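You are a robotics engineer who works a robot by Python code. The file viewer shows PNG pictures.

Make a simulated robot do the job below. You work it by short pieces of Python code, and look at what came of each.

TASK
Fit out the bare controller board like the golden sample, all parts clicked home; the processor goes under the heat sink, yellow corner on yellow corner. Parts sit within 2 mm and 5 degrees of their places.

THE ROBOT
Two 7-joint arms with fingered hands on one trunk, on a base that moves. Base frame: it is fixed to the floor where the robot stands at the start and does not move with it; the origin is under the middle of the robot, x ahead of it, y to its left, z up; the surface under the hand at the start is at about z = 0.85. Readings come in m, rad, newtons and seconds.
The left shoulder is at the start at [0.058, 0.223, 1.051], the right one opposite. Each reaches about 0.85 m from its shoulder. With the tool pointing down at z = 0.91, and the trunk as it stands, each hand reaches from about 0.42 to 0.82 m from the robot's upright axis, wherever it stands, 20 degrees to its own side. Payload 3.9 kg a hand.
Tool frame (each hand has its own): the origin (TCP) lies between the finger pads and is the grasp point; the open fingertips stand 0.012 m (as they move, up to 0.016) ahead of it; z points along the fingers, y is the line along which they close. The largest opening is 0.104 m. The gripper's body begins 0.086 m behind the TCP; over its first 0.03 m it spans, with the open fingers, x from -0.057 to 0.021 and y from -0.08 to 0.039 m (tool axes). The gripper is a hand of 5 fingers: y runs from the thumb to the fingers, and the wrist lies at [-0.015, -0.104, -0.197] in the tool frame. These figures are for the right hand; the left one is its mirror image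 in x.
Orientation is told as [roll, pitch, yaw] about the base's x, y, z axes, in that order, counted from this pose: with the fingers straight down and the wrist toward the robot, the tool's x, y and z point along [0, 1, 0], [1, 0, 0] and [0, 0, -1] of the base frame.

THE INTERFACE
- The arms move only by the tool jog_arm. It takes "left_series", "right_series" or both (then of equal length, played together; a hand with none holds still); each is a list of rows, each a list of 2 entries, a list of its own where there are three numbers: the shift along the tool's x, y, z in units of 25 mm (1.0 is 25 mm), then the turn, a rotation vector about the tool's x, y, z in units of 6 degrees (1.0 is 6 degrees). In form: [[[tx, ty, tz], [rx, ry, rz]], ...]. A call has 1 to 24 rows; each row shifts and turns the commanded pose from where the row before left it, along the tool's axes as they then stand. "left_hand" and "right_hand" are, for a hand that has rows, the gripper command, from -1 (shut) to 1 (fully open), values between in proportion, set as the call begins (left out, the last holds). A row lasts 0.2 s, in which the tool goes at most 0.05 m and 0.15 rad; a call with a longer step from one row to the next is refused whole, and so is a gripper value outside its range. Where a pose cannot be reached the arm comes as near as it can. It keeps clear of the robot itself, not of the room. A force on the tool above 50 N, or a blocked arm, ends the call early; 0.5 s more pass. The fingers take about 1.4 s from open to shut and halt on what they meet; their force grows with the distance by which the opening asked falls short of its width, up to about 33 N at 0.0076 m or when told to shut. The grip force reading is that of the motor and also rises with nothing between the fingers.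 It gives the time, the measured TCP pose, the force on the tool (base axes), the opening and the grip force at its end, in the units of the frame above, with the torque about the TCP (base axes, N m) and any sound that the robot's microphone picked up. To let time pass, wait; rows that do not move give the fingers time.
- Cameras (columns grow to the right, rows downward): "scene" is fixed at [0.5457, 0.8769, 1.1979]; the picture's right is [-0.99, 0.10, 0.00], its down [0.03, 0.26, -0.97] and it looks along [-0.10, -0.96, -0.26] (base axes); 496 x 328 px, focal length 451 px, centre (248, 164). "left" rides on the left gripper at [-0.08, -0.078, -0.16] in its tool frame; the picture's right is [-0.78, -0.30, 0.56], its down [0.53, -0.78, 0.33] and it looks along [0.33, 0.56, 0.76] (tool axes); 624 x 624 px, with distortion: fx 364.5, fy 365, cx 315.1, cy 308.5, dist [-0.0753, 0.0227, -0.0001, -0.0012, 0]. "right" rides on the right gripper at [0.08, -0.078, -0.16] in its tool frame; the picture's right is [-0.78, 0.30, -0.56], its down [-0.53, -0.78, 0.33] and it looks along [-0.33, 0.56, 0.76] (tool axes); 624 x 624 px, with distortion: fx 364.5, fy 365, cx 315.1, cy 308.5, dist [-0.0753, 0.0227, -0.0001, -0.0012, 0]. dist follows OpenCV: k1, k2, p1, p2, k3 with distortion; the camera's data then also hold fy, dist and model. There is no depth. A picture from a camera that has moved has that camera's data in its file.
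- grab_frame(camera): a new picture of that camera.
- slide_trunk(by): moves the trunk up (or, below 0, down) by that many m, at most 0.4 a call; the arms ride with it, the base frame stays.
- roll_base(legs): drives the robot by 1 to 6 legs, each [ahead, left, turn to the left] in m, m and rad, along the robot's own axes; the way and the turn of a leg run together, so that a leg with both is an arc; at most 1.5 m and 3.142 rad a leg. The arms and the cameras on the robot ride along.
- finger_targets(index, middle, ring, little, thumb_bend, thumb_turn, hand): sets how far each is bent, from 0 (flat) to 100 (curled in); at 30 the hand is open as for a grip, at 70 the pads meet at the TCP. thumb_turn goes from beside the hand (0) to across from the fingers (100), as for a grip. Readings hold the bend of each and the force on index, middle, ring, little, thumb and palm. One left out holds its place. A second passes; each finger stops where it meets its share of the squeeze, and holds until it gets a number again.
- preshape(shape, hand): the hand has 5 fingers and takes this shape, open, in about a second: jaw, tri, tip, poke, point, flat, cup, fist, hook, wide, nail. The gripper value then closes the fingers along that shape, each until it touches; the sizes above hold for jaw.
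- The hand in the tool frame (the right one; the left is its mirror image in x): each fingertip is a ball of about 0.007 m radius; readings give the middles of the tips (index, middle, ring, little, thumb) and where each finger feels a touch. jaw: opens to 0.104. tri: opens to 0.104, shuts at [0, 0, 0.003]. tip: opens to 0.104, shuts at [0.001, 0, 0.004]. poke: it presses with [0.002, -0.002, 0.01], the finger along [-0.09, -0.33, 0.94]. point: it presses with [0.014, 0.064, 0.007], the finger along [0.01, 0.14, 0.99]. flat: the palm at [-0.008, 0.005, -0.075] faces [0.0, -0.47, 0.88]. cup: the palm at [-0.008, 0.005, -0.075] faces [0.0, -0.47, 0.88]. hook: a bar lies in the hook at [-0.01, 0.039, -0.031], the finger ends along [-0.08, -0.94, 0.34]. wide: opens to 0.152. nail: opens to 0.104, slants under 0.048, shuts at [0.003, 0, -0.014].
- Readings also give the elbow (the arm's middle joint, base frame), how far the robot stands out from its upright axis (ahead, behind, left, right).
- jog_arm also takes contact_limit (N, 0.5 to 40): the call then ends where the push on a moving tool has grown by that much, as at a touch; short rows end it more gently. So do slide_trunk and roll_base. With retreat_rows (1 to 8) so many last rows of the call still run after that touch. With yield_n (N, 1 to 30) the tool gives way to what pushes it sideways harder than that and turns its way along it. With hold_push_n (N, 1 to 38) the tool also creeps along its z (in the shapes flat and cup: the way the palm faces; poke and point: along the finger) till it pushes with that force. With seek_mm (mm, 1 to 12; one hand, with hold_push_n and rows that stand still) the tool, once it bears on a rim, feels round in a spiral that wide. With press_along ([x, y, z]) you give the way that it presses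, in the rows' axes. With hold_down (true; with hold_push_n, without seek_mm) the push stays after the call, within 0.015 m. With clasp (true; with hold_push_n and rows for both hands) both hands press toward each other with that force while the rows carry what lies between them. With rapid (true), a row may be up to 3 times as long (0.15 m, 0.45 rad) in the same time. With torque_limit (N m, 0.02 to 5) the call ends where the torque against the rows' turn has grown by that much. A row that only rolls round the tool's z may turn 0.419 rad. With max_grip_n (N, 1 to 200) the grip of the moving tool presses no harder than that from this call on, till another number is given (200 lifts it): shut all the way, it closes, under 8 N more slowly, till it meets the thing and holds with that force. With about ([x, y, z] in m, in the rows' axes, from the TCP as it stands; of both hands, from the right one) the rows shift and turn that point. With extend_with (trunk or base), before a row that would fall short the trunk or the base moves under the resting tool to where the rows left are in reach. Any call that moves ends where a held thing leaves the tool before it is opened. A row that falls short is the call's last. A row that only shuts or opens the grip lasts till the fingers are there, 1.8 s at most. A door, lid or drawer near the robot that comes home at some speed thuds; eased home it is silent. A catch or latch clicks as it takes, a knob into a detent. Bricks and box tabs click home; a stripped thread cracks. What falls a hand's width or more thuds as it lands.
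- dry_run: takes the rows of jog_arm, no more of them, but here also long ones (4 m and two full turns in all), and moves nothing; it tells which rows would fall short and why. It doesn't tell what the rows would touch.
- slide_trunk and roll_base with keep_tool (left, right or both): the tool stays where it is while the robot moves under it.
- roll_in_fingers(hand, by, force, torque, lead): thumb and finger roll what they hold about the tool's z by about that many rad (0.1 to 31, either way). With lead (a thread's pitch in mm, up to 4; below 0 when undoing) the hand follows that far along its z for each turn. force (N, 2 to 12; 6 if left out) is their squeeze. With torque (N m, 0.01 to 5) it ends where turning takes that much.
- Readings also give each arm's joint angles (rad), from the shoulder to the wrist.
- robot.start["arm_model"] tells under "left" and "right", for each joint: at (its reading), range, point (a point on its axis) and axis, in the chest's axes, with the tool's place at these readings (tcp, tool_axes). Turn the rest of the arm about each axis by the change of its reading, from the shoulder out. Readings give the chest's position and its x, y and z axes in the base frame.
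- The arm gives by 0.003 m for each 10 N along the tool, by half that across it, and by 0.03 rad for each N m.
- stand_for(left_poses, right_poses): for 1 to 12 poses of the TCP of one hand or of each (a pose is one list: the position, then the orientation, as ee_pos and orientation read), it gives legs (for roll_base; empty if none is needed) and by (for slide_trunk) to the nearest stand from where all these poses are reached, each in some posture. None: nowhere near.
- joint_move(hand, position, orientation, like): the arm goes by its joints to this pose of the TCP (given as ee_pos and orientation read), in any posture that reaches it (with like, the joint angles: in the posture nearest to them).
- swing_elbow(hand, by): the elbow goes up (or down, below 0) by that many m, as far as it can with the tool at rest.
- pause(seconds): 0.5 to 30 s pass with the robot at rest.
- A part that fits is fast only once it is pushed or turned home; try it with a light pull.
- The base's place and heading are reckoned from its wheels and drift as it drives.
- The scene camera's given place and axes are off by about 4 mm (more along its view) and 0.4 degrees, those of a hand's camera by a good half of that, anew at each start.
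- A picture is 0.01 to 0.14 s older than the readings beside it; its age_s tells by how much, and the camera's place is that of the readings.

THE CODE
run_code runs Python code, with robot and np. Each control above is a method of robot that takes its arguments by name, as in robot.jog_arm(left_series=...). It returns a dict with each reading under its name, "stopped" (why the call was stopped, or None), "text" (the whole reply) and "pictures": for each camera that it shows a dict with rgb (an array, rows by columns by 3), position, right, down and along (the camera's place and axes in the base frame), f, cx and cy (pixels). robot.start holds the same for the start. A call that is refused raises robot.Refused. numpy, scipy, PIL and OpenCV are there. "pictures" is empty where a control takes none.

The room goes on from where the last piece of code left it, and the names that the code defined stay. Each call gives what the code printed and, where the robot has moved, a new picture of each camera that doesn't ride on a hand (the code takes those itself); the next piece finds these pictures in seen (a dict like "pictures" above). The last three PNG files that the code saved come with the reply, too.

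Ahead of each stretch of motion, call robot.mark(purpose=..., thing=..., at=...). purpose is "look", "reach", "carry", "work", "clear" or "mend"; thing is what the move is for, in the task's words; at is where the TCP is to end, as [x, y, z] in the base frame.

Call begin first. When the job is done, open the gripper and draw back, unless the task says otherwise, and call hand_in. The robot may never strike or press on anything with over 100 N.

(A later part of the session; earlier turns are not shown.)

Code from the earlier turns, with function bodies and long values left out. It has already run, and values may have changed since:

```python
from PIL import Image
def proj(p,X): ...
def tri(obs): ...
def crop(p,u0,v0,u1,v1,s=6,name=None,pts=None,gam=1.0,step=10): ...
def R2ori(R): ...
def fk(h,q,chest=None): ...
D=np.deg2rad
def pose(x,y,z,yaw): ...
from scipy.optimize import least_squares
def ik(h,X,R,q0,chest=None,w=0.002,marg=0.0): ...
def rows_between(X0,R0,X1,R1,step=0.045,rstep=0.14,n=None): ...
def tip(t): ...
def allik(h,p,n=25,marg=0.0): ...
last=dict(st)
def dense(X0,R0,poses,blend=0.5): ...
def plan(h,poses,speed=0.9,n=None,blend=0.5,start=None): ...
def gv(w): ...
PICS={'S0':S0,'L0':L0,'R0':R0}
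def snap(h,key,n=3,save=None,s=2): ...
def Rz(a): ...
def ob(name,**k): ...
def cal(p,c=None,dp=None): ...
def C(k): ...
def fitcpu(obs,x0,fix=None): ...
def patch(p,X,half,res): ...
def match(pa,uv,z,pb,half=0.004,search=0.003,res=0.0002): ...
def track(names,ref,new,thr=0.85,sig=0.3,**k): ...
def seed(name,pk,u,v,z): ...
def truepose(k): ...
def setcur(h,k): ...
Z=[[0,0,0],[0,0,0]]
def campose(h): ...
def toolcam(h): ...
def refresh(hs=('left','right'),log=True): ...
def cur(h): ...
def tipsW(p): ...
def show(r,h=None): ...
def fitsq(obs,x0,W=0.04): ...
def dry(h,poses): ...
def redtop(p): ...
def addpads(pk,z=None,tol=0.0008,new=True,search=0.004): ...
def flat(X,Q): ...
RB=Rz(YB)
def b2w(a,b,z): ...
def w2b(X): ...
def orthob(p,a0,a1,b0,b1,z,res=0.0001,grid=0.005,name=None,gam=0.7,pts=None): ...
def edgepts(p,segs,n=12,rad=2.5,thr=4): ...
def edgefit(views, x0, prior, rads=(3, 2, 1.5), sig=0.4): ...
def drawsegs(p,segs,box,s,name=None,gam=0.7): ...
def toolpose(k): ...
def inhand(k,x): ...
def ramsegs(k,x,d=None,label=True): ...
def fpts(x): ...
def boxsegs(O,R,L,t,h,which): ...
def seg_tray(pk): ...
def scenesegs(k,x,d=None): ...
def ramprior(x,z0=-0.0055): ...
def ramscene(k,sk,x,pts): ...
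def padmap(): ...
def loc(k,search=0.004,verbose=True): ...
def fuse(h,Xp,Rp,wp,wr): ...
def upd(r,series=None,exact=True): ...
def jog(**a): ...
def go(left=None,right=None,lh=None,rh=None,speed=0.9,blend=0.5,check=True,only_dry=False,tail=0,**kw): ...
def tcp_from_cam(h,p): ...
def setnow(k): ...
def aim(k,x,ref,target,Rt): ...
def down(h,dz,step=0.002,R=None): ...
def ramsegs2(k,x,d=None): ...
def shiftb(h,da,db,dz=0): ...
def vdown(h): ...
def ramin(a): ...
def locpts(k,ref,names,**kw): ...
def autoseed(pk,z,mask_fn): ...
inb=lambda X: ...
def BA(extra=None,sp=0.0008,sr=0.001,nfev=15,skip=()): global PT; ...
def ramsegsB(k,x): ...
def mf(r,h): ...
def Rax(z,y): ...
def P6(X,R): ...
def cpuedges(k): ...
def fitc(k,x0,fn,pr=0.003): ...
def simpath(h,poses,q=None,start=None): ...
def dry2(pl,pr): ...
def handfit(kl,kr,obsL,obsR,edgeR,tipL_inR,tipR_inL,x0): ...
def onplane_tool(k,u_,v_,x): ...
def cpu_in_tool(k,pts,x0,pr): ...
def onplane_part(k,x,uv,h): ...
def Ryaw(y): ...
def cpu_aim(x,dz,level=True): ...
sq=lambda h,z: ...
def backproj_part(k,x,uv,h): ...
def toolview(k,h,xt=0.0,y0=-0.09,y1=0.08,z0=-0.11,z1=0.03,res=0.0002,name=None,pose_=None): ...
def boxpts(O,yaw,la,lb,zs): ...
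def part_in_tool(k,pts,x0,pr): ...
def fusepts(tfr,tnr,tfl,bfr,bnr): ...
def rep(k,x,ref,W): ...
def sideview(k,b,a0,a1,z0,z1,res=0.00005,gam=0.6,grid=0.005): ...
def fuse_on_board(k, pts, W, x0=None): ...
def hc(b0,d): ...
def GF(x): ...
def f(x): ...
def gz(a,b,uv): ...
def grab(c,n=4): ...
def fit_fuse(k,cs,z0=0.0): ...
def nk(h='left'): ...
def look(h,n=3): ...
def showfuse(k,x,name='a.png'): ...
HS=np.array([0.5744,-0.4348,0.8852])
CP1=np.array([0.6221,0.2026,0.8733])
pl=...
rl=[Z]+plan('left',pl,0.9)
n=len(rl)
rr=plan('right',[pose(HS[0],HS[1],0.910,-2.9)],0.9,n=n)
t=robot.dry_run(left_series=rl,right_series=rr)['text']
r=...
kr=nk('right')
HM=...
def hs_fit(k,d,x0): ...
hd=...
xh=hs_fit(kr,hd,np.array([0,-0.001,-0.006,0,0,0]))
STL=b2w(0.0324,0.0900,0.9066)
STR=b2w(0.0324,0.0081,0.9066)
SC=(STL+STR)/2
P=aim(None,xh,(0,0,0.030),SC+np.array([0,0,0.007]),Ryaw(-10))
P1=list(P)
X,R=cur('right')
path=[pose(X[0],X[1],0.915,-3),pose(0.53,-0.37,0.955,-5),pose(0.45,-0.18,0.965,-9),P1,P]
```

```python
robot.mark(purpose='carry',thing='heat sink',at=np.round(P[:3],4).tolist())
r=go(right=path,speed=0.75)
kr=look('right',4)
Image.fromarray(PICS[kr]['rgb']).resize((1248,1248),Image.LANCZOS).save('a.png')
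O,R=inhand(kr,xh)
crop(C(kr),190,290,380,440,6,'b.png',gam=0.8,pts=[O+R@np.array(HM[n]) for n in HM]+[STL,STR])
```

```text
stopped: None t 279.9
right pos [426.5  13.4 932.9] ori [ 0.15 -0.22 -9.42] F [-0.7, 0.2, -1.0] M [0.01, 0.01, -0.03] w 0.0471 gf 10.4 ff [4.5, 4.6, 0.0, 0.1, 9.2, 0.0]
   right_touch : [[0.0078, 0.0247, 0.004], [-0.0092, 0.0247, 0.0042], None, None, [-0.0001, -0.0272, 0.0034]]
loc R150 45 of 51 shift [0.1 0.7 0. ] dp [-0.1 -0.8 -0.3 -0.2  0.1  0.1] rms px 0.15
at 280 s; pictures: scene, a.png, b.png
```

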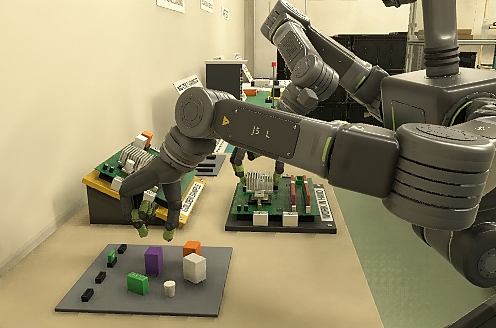

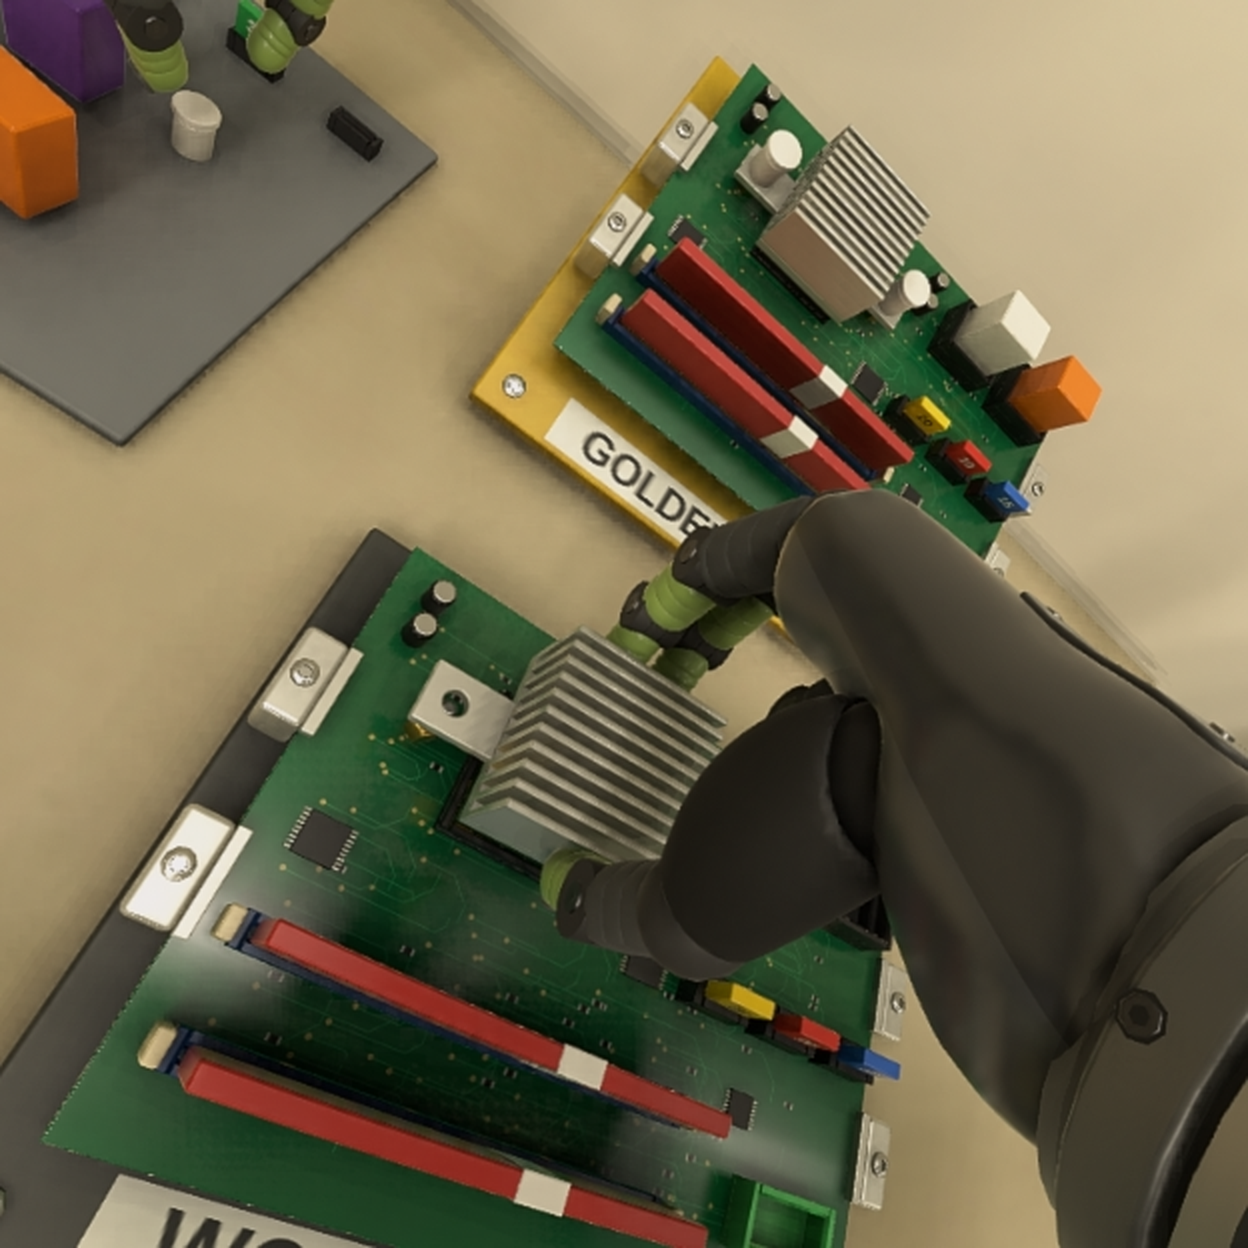

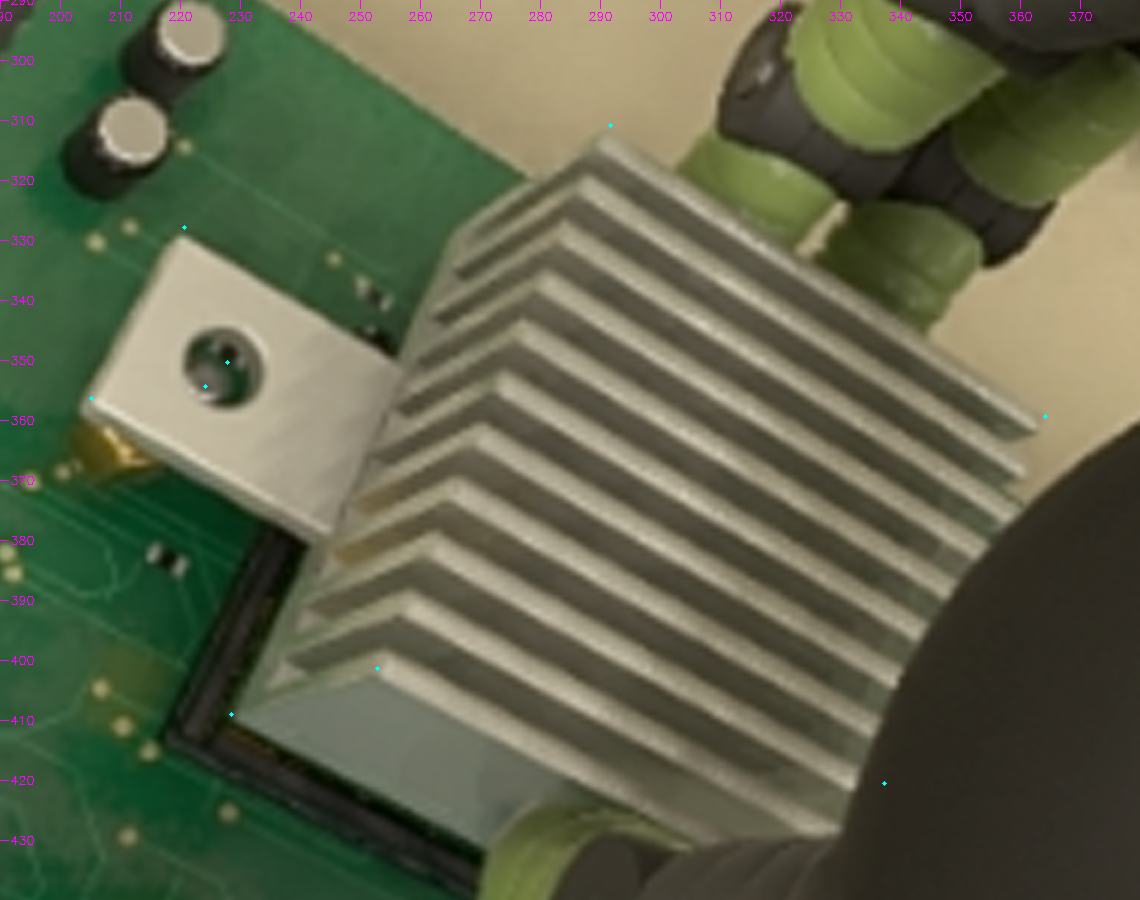

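```python
hd=dict(tpp=(291.0,312.3),tmp=(363.5,360.5),tpm=(252.3,402.0),bpm=(228.7,409.5),tabp=(219.8,329.0),tabm=(204.3,357.0),hole=(227.0,351.0))
xh=hs_fit(kr,hd,xh)
rep(kr,xh,(0.041,0,0.030),STL); rep(kr,xh,(-0.041,0,0.030),STR)
pts=[]
for b in(-0.0371,-0.0691,-0.1011):
    W_=b2w(0.00035,b,0.8906); pts+=boxpts(W_,-10,0.0052,0.0188,[0.0126])+boxpts(W_,-10,0.0108,0.0236,[0])
crop(C(kr),330,480,460,550,9,'a.png',gam=0.6,pts=pts)
crop(C(kr),70,30,125,95,14,'b.png',gam=0.9)
```

```text
R150 [ 0.1 -1.1 -6.8] [ 0.1 -0.5  0.3] sd [0.2 0.2 0.5] [0.4 0.3 0.2] res [-0.  -0.9 -0.5 -0.7 -0.2  0.1 -1.9  0.8  1.  -0.5  1.   0.4  0.7  0.6 -0.1 -0.4  0.4  0.1  0.   0.1]
tip rel. target (a,b,z) [-0.09  0.53  2.29] ori [-0.3 -0.1 -9.7]
tip rel. target (a,b,z) [0.37 0.44 2.66] ori [-0.3 -0.1 -9.7]
at 280 s; pictures: a.png, b.png
```

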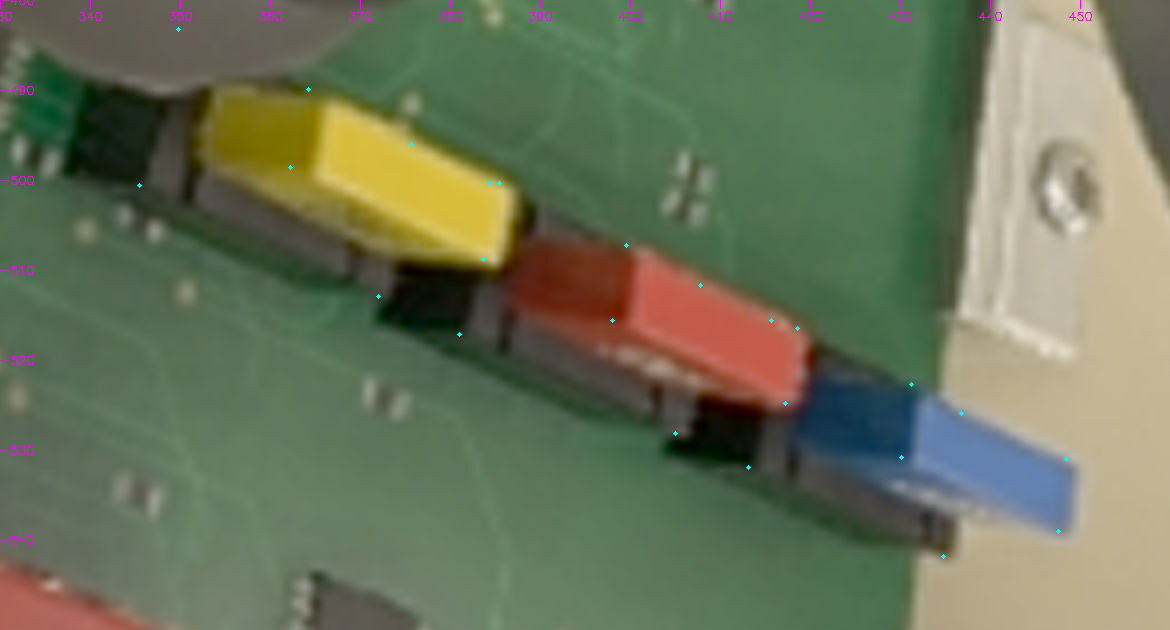

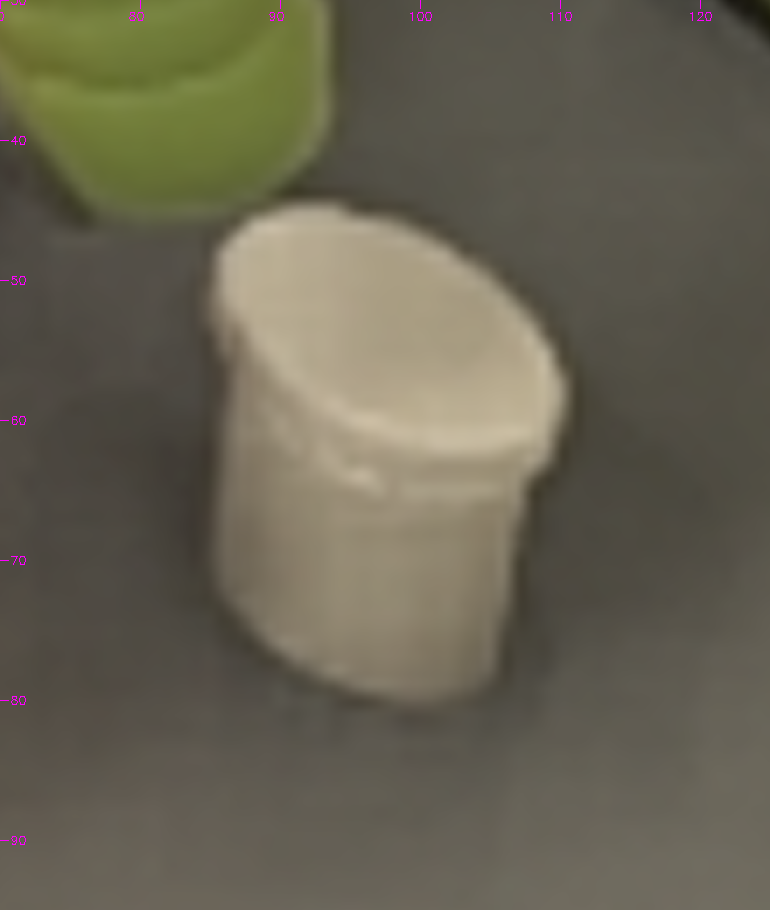

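```python
robot.mark(purpose='carry',thing='heat sink',at=[0.4265,0.013,0.914])
r=jog(right_series=[shiftb('right',-0.0001,-0.0004,-0.0005)]+down('right',0.024,0.003),contact_limit=4); show(r,'right')
kr=look('right',3)
rep(kr,xh,(0.041,0,0.030),STL); rep(kr,xh,(-0.041,0,0.030),STR)
O,R=inhand(kr,xh)
crop(C(kr),190,290,380,440,6,'b.png',gam=0.8,pts=[O+R@np.array(HM[n]) for n in HM]+[STL,STR])
```

```text
stopped: stopped in row 9 (right hand): the force on the tool changed by as much as was asked; the commanded pose now lies on the row's line, as far along as the tool got t 282.4
right pos [426.6  13.  914.1] ori [ 0.17 -0.22 -9.48] F [1.0, 0.3, 0.7] M [0.0, -0.04, -0.01] w 0.047 gf 9.8 ff [4.8, 5.0, 0.1, 0.0, 9.3, 0.1]
   right_touch : [[0.008, 0.0246, 0.004], [-0.0082, 0.0253, 0.004], None, None, [-0.0011, -0.0269, 0.0024]]
   stopped in row 9 (right hand) : the force on the tool changed by as much as was asked; the commanded pose now lies on the row's line, as far along as the tool got
loc R151 47 of 55 shift [-0.6 -0.4  0. ] dp [ 0.4  0.3  0.   0.2 -0.2  1.3] rms px 0.16
tip rel. target (a,b,z) [ -0.32   0.02 -16.18] ori [-0.3 -0.1 -9.7]
tip rel. target (a,b,z) [  0.05  -0.08 -15.75] ori [-0.3 -0.1 -9.7]
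at 282 s; pictures: scene, b.png
```

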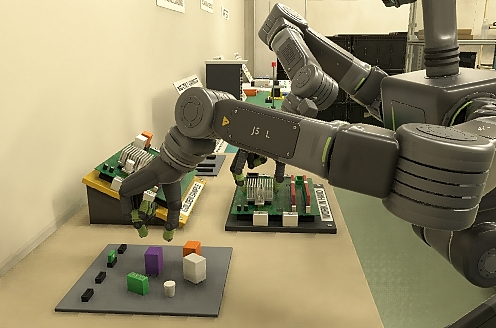

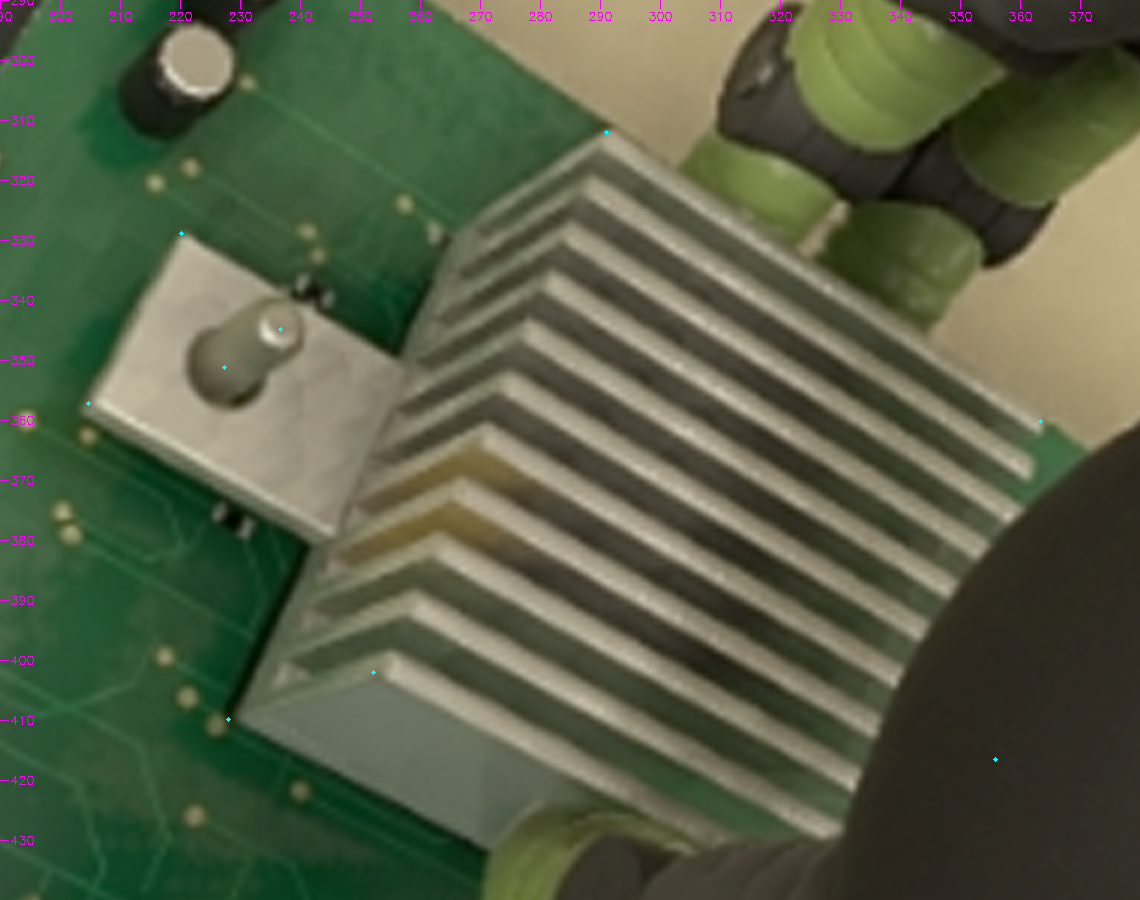

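```python
kl=nk(); snap('left',kl,4)
locpts(kl,'L7',['t_s0','t_s1','t_s2','t_s3','lt_fr','cap2','t_c0','t_c3','o_r0','o_r3','w_r0','w_r3']); setnow(kl)
def circ(O,r,z=0,n=16,R=np.eye(3)): return [O+R@np.array([r*np.cos(t),r*np.sin(t),z]) for t in np.arange(n)*2*np.pi/n]
X,e=tri([(C('R150'),98.0,53.3),(C('L7'),533.7,386.7),(C('L31'),343.5,509.7)]); print(X,e)
CP1=X
ims=[]
for k_,s_ in ((kl,10),('R150',10),('L31',10),('L7',10)):
    uv=proj(C(k_),CP1+np.array([0,0,-0.008])).ravel()
    ims.append(crop(C(k_),round(uv[0])-28,round(uv[1])-28,round(uv[0])+28,round(uv[1])+28,s_,gam=1.0,pts=circ(CP1,0.008)+circ(CP1,0.007,-0.0185)))
Image.fromarray(np.vstack([np.hstack(ims[:2]),np.hstack(ims[2:])])).save('a.png')
for yaw in(10,30,45): print(yaw,simpath('right',[pose(0.42,-0.05,0.97,-10),pose(0.42,-0.36,0.98,yaw)]))
```

```text
loc L52 10 dp [-0.4 -1.  -0.1  0.1  0.1  0.4] rms px 0.54
[0.6219 0.2024 0.8741] [array([0.1, 0.5]), array([0.5, 0.1]), array([-1. , -0.2])]
10 {'q': array([ 2.55,  1.53, -1.94,  2.15, -1.59,  1.34, -2.68]), 'elbow': array([ 0.085, -0.55 ,  1.068]), 'wrist': array([ 0.32 , -0.393,  1.177]), 'lowest_elbow': np.float64(1.068), 'err': np.float64(0.0)}
30 {'q': array([ 0.89,  1.32, -0.12,  2.07, -1.56,  1.58, -2.98]), 'elbow': array([ 0.129, -0.54 ,  1.   ]), 'wrist': array([ 0.333, -0.408,  1.18 ]), 'lowest_elbow': np.float64(1.0), 'err': np.float64(0.0091)}
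45 {'q': array([ 0.99,  1.15, -0.11,  2.08, -1.57,  1.79, -2.98]), 'elbow': array([ 0.172, -0.521,  0.973]), 'wrist': array([ 0.338, -0.392,  1.191]), 'lowest_elbow': np.float64(0.973), 'err': np.float64(0.0342)}
at 282 s; pictures: a.png
```

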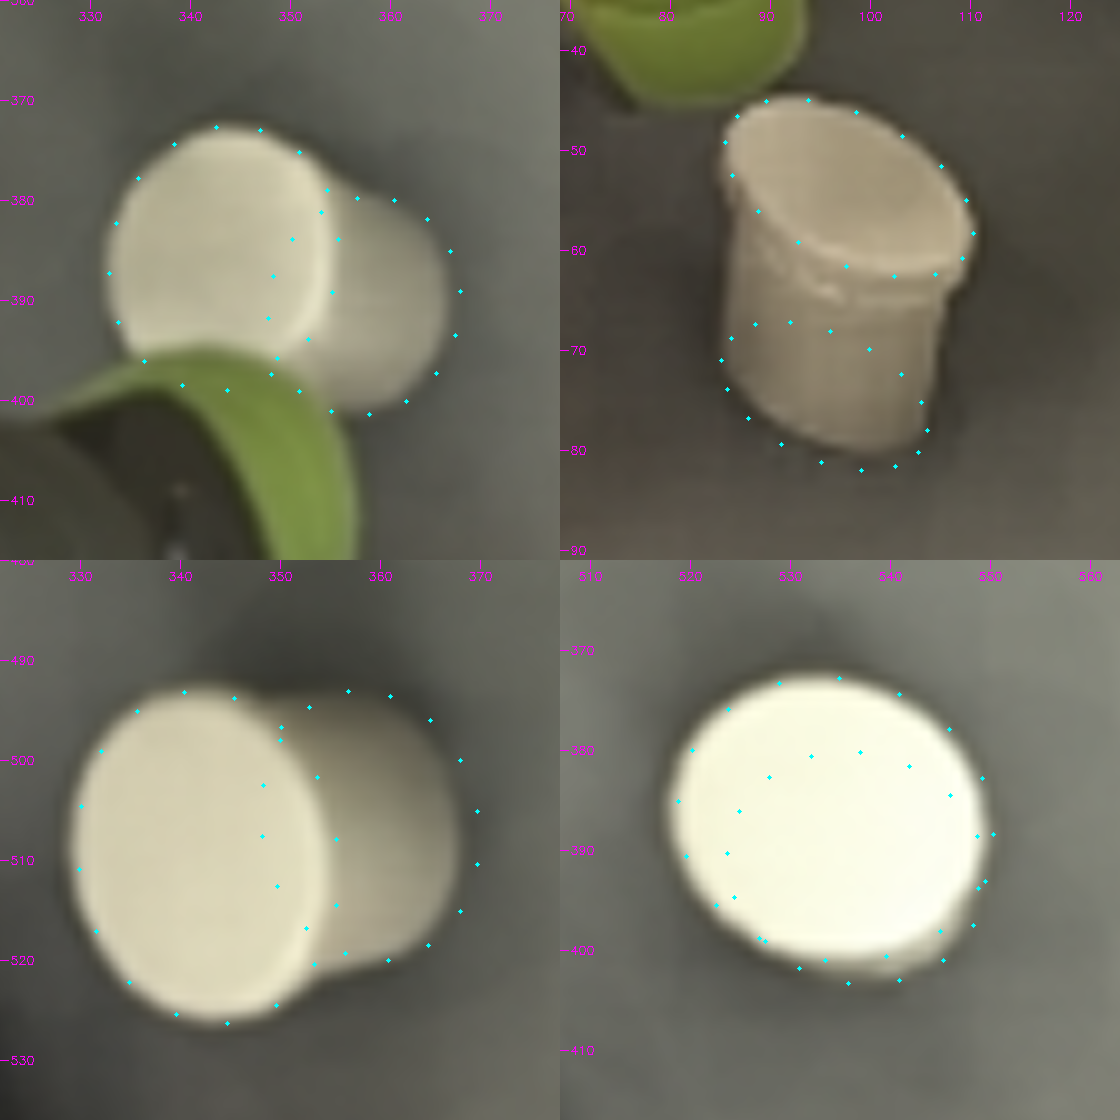

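```python
X,R=cur('right')
pr=[pose(X[0],X[1],0.95,-10),pose(X[0],X[1]-0.05,0.975,-10),pose(0.42,-0.37,0.985,-10)]
rr=[Z,Z]+plan('right',pr,0.85); n=len(rr)
rl=plan('left',[pose(CP1[0],CP1[1],0.891,-25)],0.9,n=n)
t=robot.dry_run(left_series=rl,right_series=rr)['text']; print(n,t[:30])
robot.mark(purpose='clear',thing='heat sink',at=[0.42,-0.37,0.985])
if 'every row' in t:
    r=jog(left_series=rl,right_series=rr,right_hand=gv(0.062)); show(r)
    k0=kl; kl=nk(); snap('left',kl,4)
    locpts(kl,k0,['t_s0','t_s1','t_s2','t_s3','lt_fr','cap2','t_c0','t_c3','o_r0','o_r3','w_r0','w_r3']); setnow(kl)
    crop(C(kl),300,340,380,420,12,'a.png',gam=1.0,pts=circ(CP1,0.008)+circ(CP1,0.007,-0.0178))
    X,R=toolpose(kl); print(R.T@(CP1-X)*1000,last['left_fingertips'])
```

```text
13 every row is in reach
left fin
stopped: None t 286.4
left pos [621.9 202.2 891.2] ori [ -0.02   0.07 -24.98] F [0.1, 0.1, 0.5] M [0.0, -0.05, -0.02] w 0.0251 gf 0.0 ff [0.0, 0.0, 0.0, 0.0, 0.0, 0.0]
right pos [ 416.4 -370.9  985. ] ori [  0.14   0.38 -10.28] F [-0.8, -0.3, -1.3] M [0.0, 0.04, -0.01] w 0.0604 gf 0.0 ff [0.0, 0.0, 0.1, 0.0, 0.0, 0.0]
loc L53 9 dp [-0.7 -1.  -0.1 -0.2  0.1  0.6] rms px 0.45
[ 1.7206 -1.0263 17.1706] [[-0.0004, 0.0204, 0.0039], [0.0089, -0.0035, -0.0484], [0.0249, -0.007, -0.0563], [0.0365, -0.0082, -0.0617], [0.0001, -0.0218, 0.0038]]
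at 286 s; pictures: scene, a.png
```

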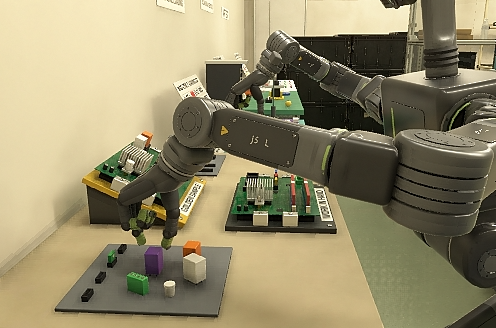

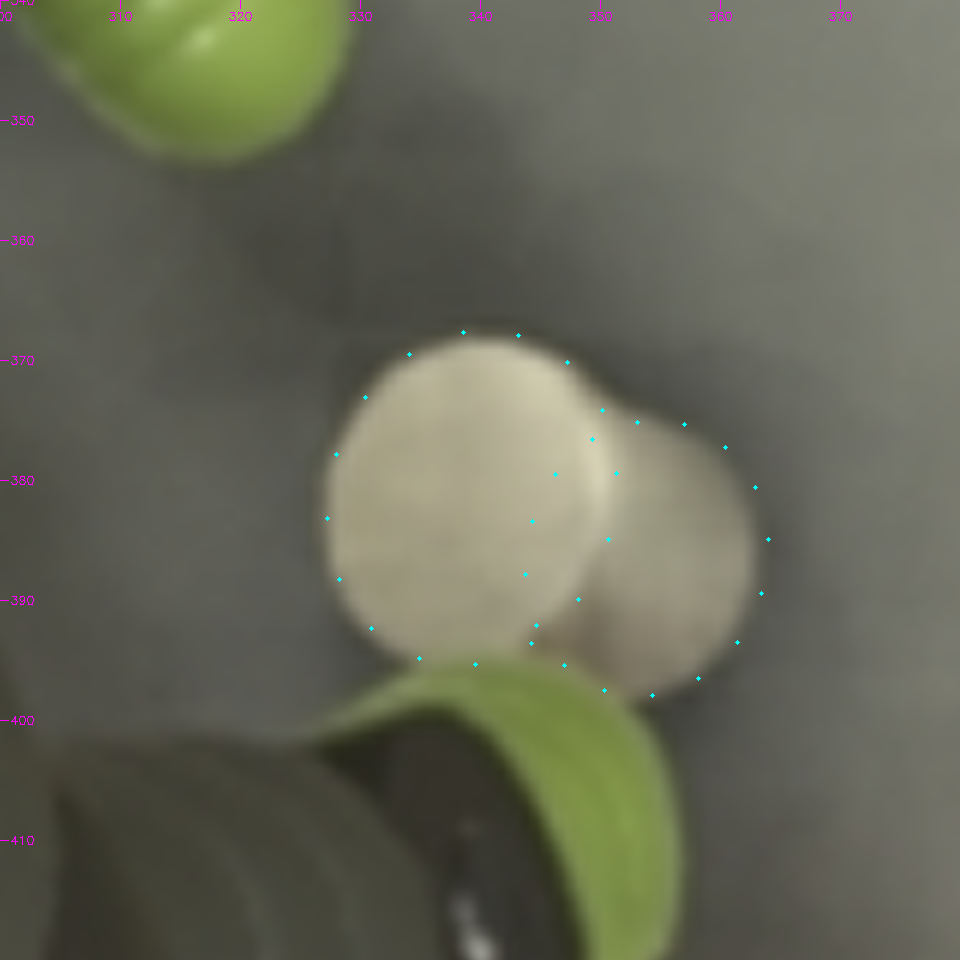

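```python
X,R=cur('left')
T0=X+R@np.array([0.002,-0.0008,0.007]); T=X+R@np.array([0.002,-0.0008,0.0203])
robot.mark(purpose='reach',thing='first cap',at=np.round(T,4).tolist())
r=jog(left_series=plan('left',[pose(*T0,-25),pose(*T,-25)],0.22),contact_limit=4); show(r,'left')
k0=kl; kl=nk(); snap('left',kl,3); locpts(kl,k0,['t_s0','t_s1','t_s2','t_s3','lt_fr','cap2','t_c0','t_c3','o_r0','o_r3','w_r0','w_r3']); setnow(kl)
X,R=toolpose(kl); e=R.T@(CP1-X); print(e*1000)
if not r['stopped'] and np.abs(e[:2]).max()<0.0015:
    r=jog(left_series=[Z],left_hand=-1,max_grip_n=8); show(r,'left'); print(r['left_fingertips'])
    kl=nk(); snap('left',kl,3)
crop(C(kl),295,330,375,410,12,'a.png',gam=1.0,pts=circ(CP1,0.008))
```

```text
stopped: None t 287.9
left pos [622.3 203.3 871.1] ori [  0.04  -0.1  -24.98] F [0.0, -0.4, -0.2] M [0.0, -0.01, -0.01] w 0.0251 gf 0.1 ff [0.1, 0.0, 0.0, 0.0, 0.0, 0.0]
loc L54 9 dp [-0.2 -1.4 -0.1  0.1  0.3 -0.1] rms px 0.55
[-1.7219  0.3366 -3.2749]
at 288 s; pictures: scene, a.png
```

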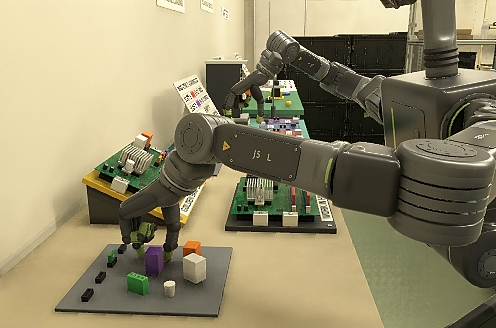

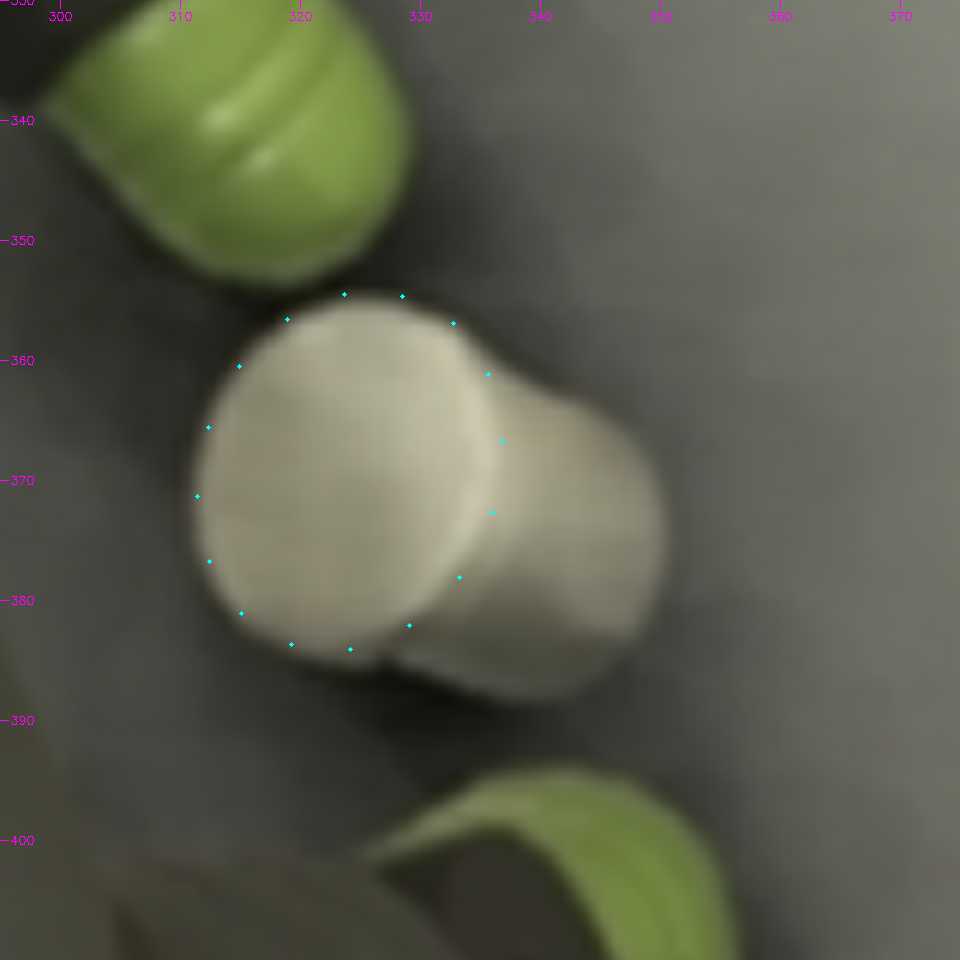

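```python
r=jog(left_series=[[[-0.0007/0.025,0,0],[0,0,0]]],left_hand=-1,max_grip_n=8); show(r,'left'); print(r['left_fingertips'])
k0=kl; kl=nk(); snap('left',kl,3); locpts(kl,k0,['t_s0','t_s1','t_s2','t_s3','lt_fr','cap2','t_c0','t_c3','o_r0','o_r3','w_r0','w_r3']); setnow(kl)
crop(C(kl),295,330,375,410,12,'a.png',gam=1.0,pts=circ(CP1,0.008)+circ(CP1,0.007,-0.0175))
```

```text
stopped: None t 289.0
left pos [621.9 203.7 870.7] ori [  0.13  -0.26 -24.94] F [-0.1, -0.2, 0.4] M [-0.03, 0.04, -0.01] w 0.0078 gf 8.0 ff [7.1, 0.0, 0.0, 0.0, 6.9, 0.0]
   left_touch : [[0.0008, 0.0052, 0.0027], None, None, None, [-0.0009, -0.007, 0.0014]]
[[-0.0014, 0.0115, 0.0035], [0.0095, -0.0036, -0.0498], [0.0247, -0.0063, -0.0585], [0.0359, -0.0083, -0.0644], [0.0004, -0.013, 0.0032]]
loc L55 9 dp [ 0.6 -1.  -0.   0.2 -0.   0.1] rms px 0.62
at 289 s; pictures: scene, a.png
```

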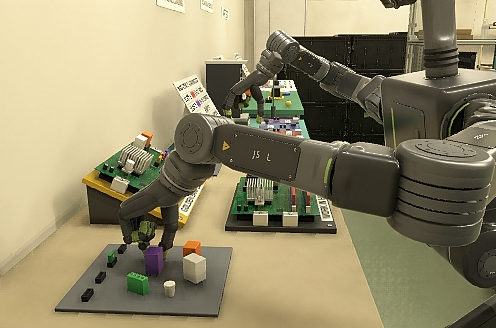

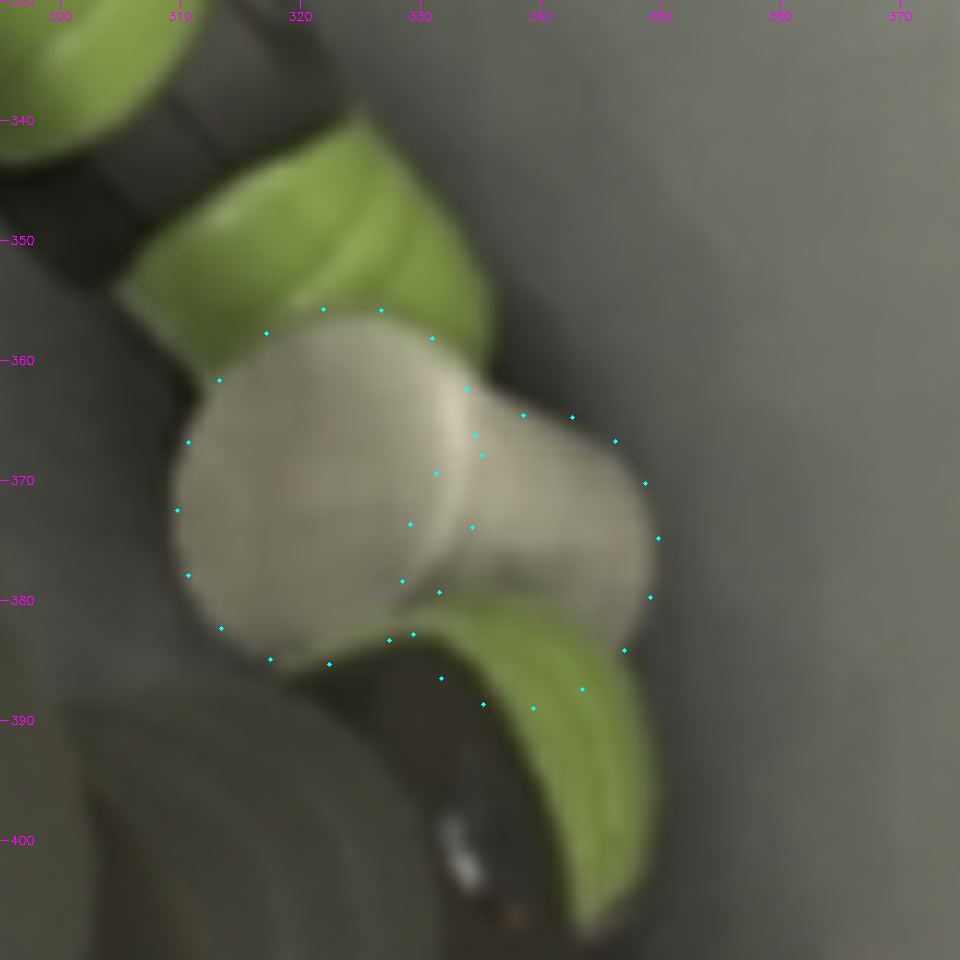

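```python
X,R=cur('left')
T=STR+RB@np.array([0.0005,-0.002,0.028])
robot.mark(purpose='carry',thing='first cap',at=np.round(T,4).tolist())
path=[pose(X[0],X[1],0.915,-25),pose(0.57,0.17,0.95,-20),pose(0.47,0.08,0.962,-12),pose(T[0]+0.002,T[1]+0.005,0.96,-10),pose(*T,-10)]
r=go(left=path,speed=0.8)
kl=look('left',4)
Image.fromarray(PICS[kl]['rgb']).resize((1248,1248),Image.LANCZOS).save('b.png')
crop(C(kl),295,335,385,415,12,'a.png',gam=0.8,pts=[STR,STR-np.array([0,0,0.012])])
```

```text
stopped: None t 291.7
left pos [416.5 -26.1 934.9] ori [ -0.2   -0.05 -10.04] F [-0.3, 0.0, -0.6] M [0.0, 0.03, 0.0] w 0.0074 gf 8.5 ff [7.5, 0.1, 0.0, 0.1, 7.6, 0.1]
   left_touch : [[-0.0005, 0.0072, 0.0027], None, None, None, [-0.0013, -0.0069, 0.0023]]
loc L56 48 of 60 shift [-0.2  0.3 -0. ] dp [-0.2 -1.1  1.6  1.   0.  -0.1] rms px 0.16
at 292 s; pictures: scene, b.png, a.png
```

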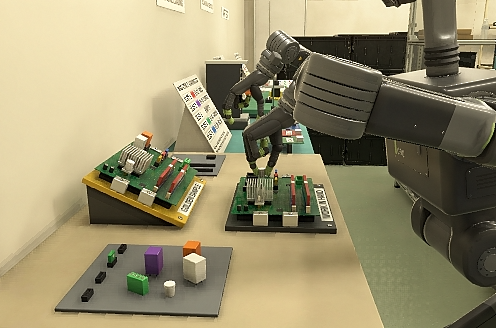

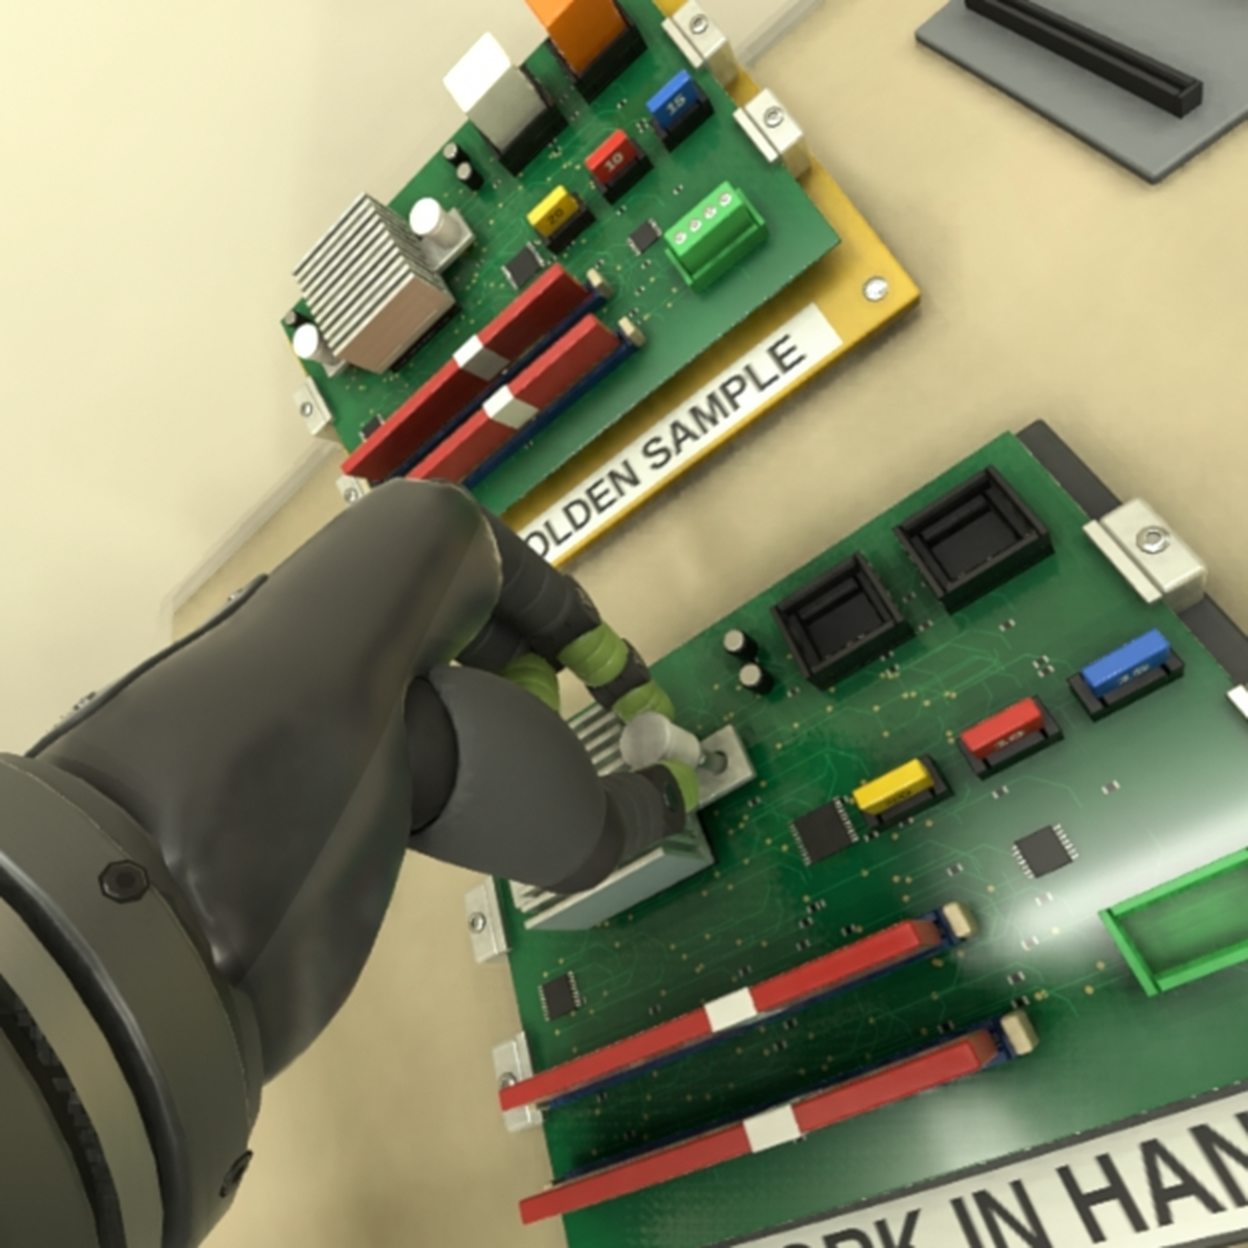

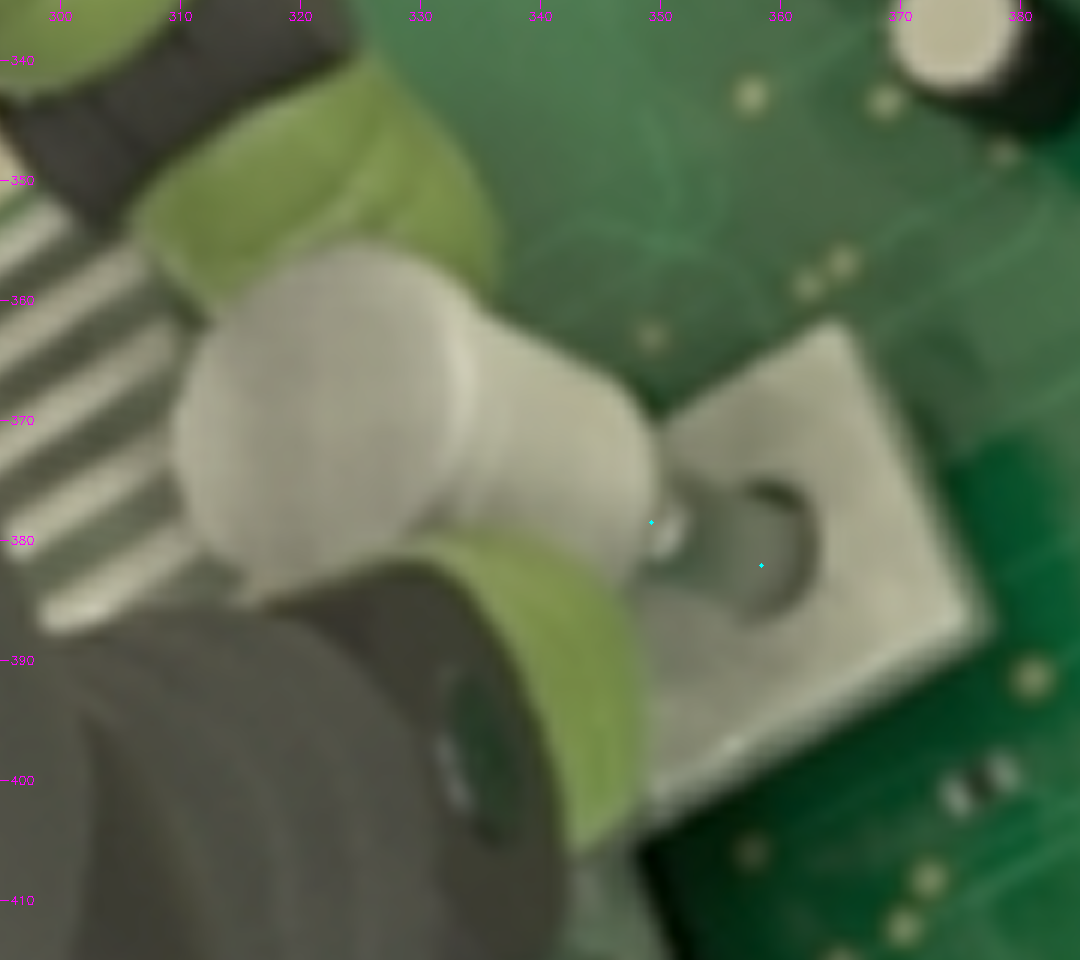

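```python
def cdist(c,O,R,r,z,uvs):
    q=proj(c,np.array(circ(O,r,z,180,R))); out=[]
    for uv in uvs:
        i=np.linalg.norm(q-uv,axis=1).argmin(); t=q[(i+1)%180]-q[i-1]; t/=np.linalg.norm(t); out.append(np.cross(t,np.array(uv)-q[i]))
    return np.array(out)
def cap_fit(k,top,bot,x0,pr,rb=None,hh=None):
    def f(v):
        O,R=inhand(k,v[:6]); r_,h_=(v[6],v[7]) if rb is None else (rb,hh)
        return np.r_[cdist(C(k),O,R,0.0079,0,top)/0.3,cdist(C(k),O,R,r_,h_,bot)/0.3,(v[:6]-x0)/pr,(v[6:]-[0.007,0.0175])/0.002]
    s=least_squares(f,np.r_[x0,0.007,0.0175],x_scale=0.001); sd=np.sqrt(np.diag(np.linalg.inv(s.jac.T@s.jac)))
    print(k,np.round(s.x[:3]*1000,1),np.round(np.rad2deg(s.x[3:6]),1),np.round(s.x[6:]*1000,1),'sd',np.round(sd[:3]*1000,1),np.round(np.rad2deg(sd[3:5]),1),'rms',np.sqrt(np.mean(s.fun**2)).round(2)); return s.x
v=cap_fit('L54',[(311.2,371),(313,363.5),(318.5,357.3),(325,354.7),(332,356.7),(336.4,367),(334,377),(323,385.3),(314,380.5)],[(345,364.7),(349.3,369.5),(350.6,375),(349,382),(344,387.2),(338.5,388.5)],np.array([-0.0015,0.0001,-0.0033,0,0,0]),np.array([.002,.002,.0005,.002,.002,.01]))
RBc,HC=v[6],v[7]
xcap=cap_fit(kl,[(309.4,372.0),(311.5,364.5),(318,357.3),(324.5,355.0),(331,357.5),(334.6,366),(332.5,374.5),(311.5,381),(315.5,384.3)],[(345.5,366.3),(348.5,369.8),(349.8,375),(349.0,380.5)],np.array([-0.0007,0.0,-0.0033,0,0,0]),np.array([.002,.0007,.0007,.1,.1,.01]),RBc,HC)[:6]
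rep(kl,xcap,(0,0,HC),STR)
```

```text
L54 [-1.6 -0.1 -3.7] [0. 0. 0.] [ 7.  17.1] sd [0.2 0.2 0.5] [0.1 0.1] rms 0.77
L56 [-1.  -0.  -4.6] [ 3.2 -1.1 -0. ] [ 7.  17.5] sd [0.3 0.3 0.5] [0.8 0.5] rms 1.0
tip rel. target (a,b,z) [-3.69 -1.61 17.22] ori [ -1.3   3.1 -10.1]
at 292 s; pictures: none, as the robot has not moved
```

```python
xcap[:3]+=np.array([0.0003,0.0003,0.0006]); xcap[3]=D(2.7); CB=(0,0,HC)
def showcap(k,x,ST,name='a.png'):
    O,R=inhand(k,x); crop(C(k),295,340,380,410,13,name,gam=0.8,pts=circ(O,0.0079,0,16,R)+circ(O,RBc,HC,16,R)+[ST,ST-np.array([0,0,0.012])])
P=aim(None,xcap,CB,STR+np.array([0,0,0.0025]),Ryaw(-10))
robot.mark(purpose='carry',thing='first cap',at=np.round(P[:3],4).tolist())
r=go(left=[P],speed=0.2,check=False)
kl=look('left'); d=rep(kl,xcap,CB,STR)
showcap(kl,xcap,STR)
```

```text
stopped: None t 292.6
left pos [418.8 -27.  922. ] ori [  1.13  -2.74 -10.07] F [0.3, 0.5, 0.0] M [-0.02, 0.01, -0.04] w 0.007 gf 8.1 ff [7.6, 0.0, 0.0, 0.0, 7.6, 0.1]
   left_touch : [[-0.0013, 0.0066, 0.0029], None, None, None, [-0.0009, -0.0076, 0.0019]]
loc L57 48 of 62 shift [ 1.4 -0.   0. ] dp [-1.9 -0.8  1.9  0.9  0.5 -0.1] rms px 0.16
tip rel. target (a,b,z) [ 0.54 -1.38  2.38] ori [  0.1   0.  -10.1]
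at 293 s; pictures: scene, a.png
```

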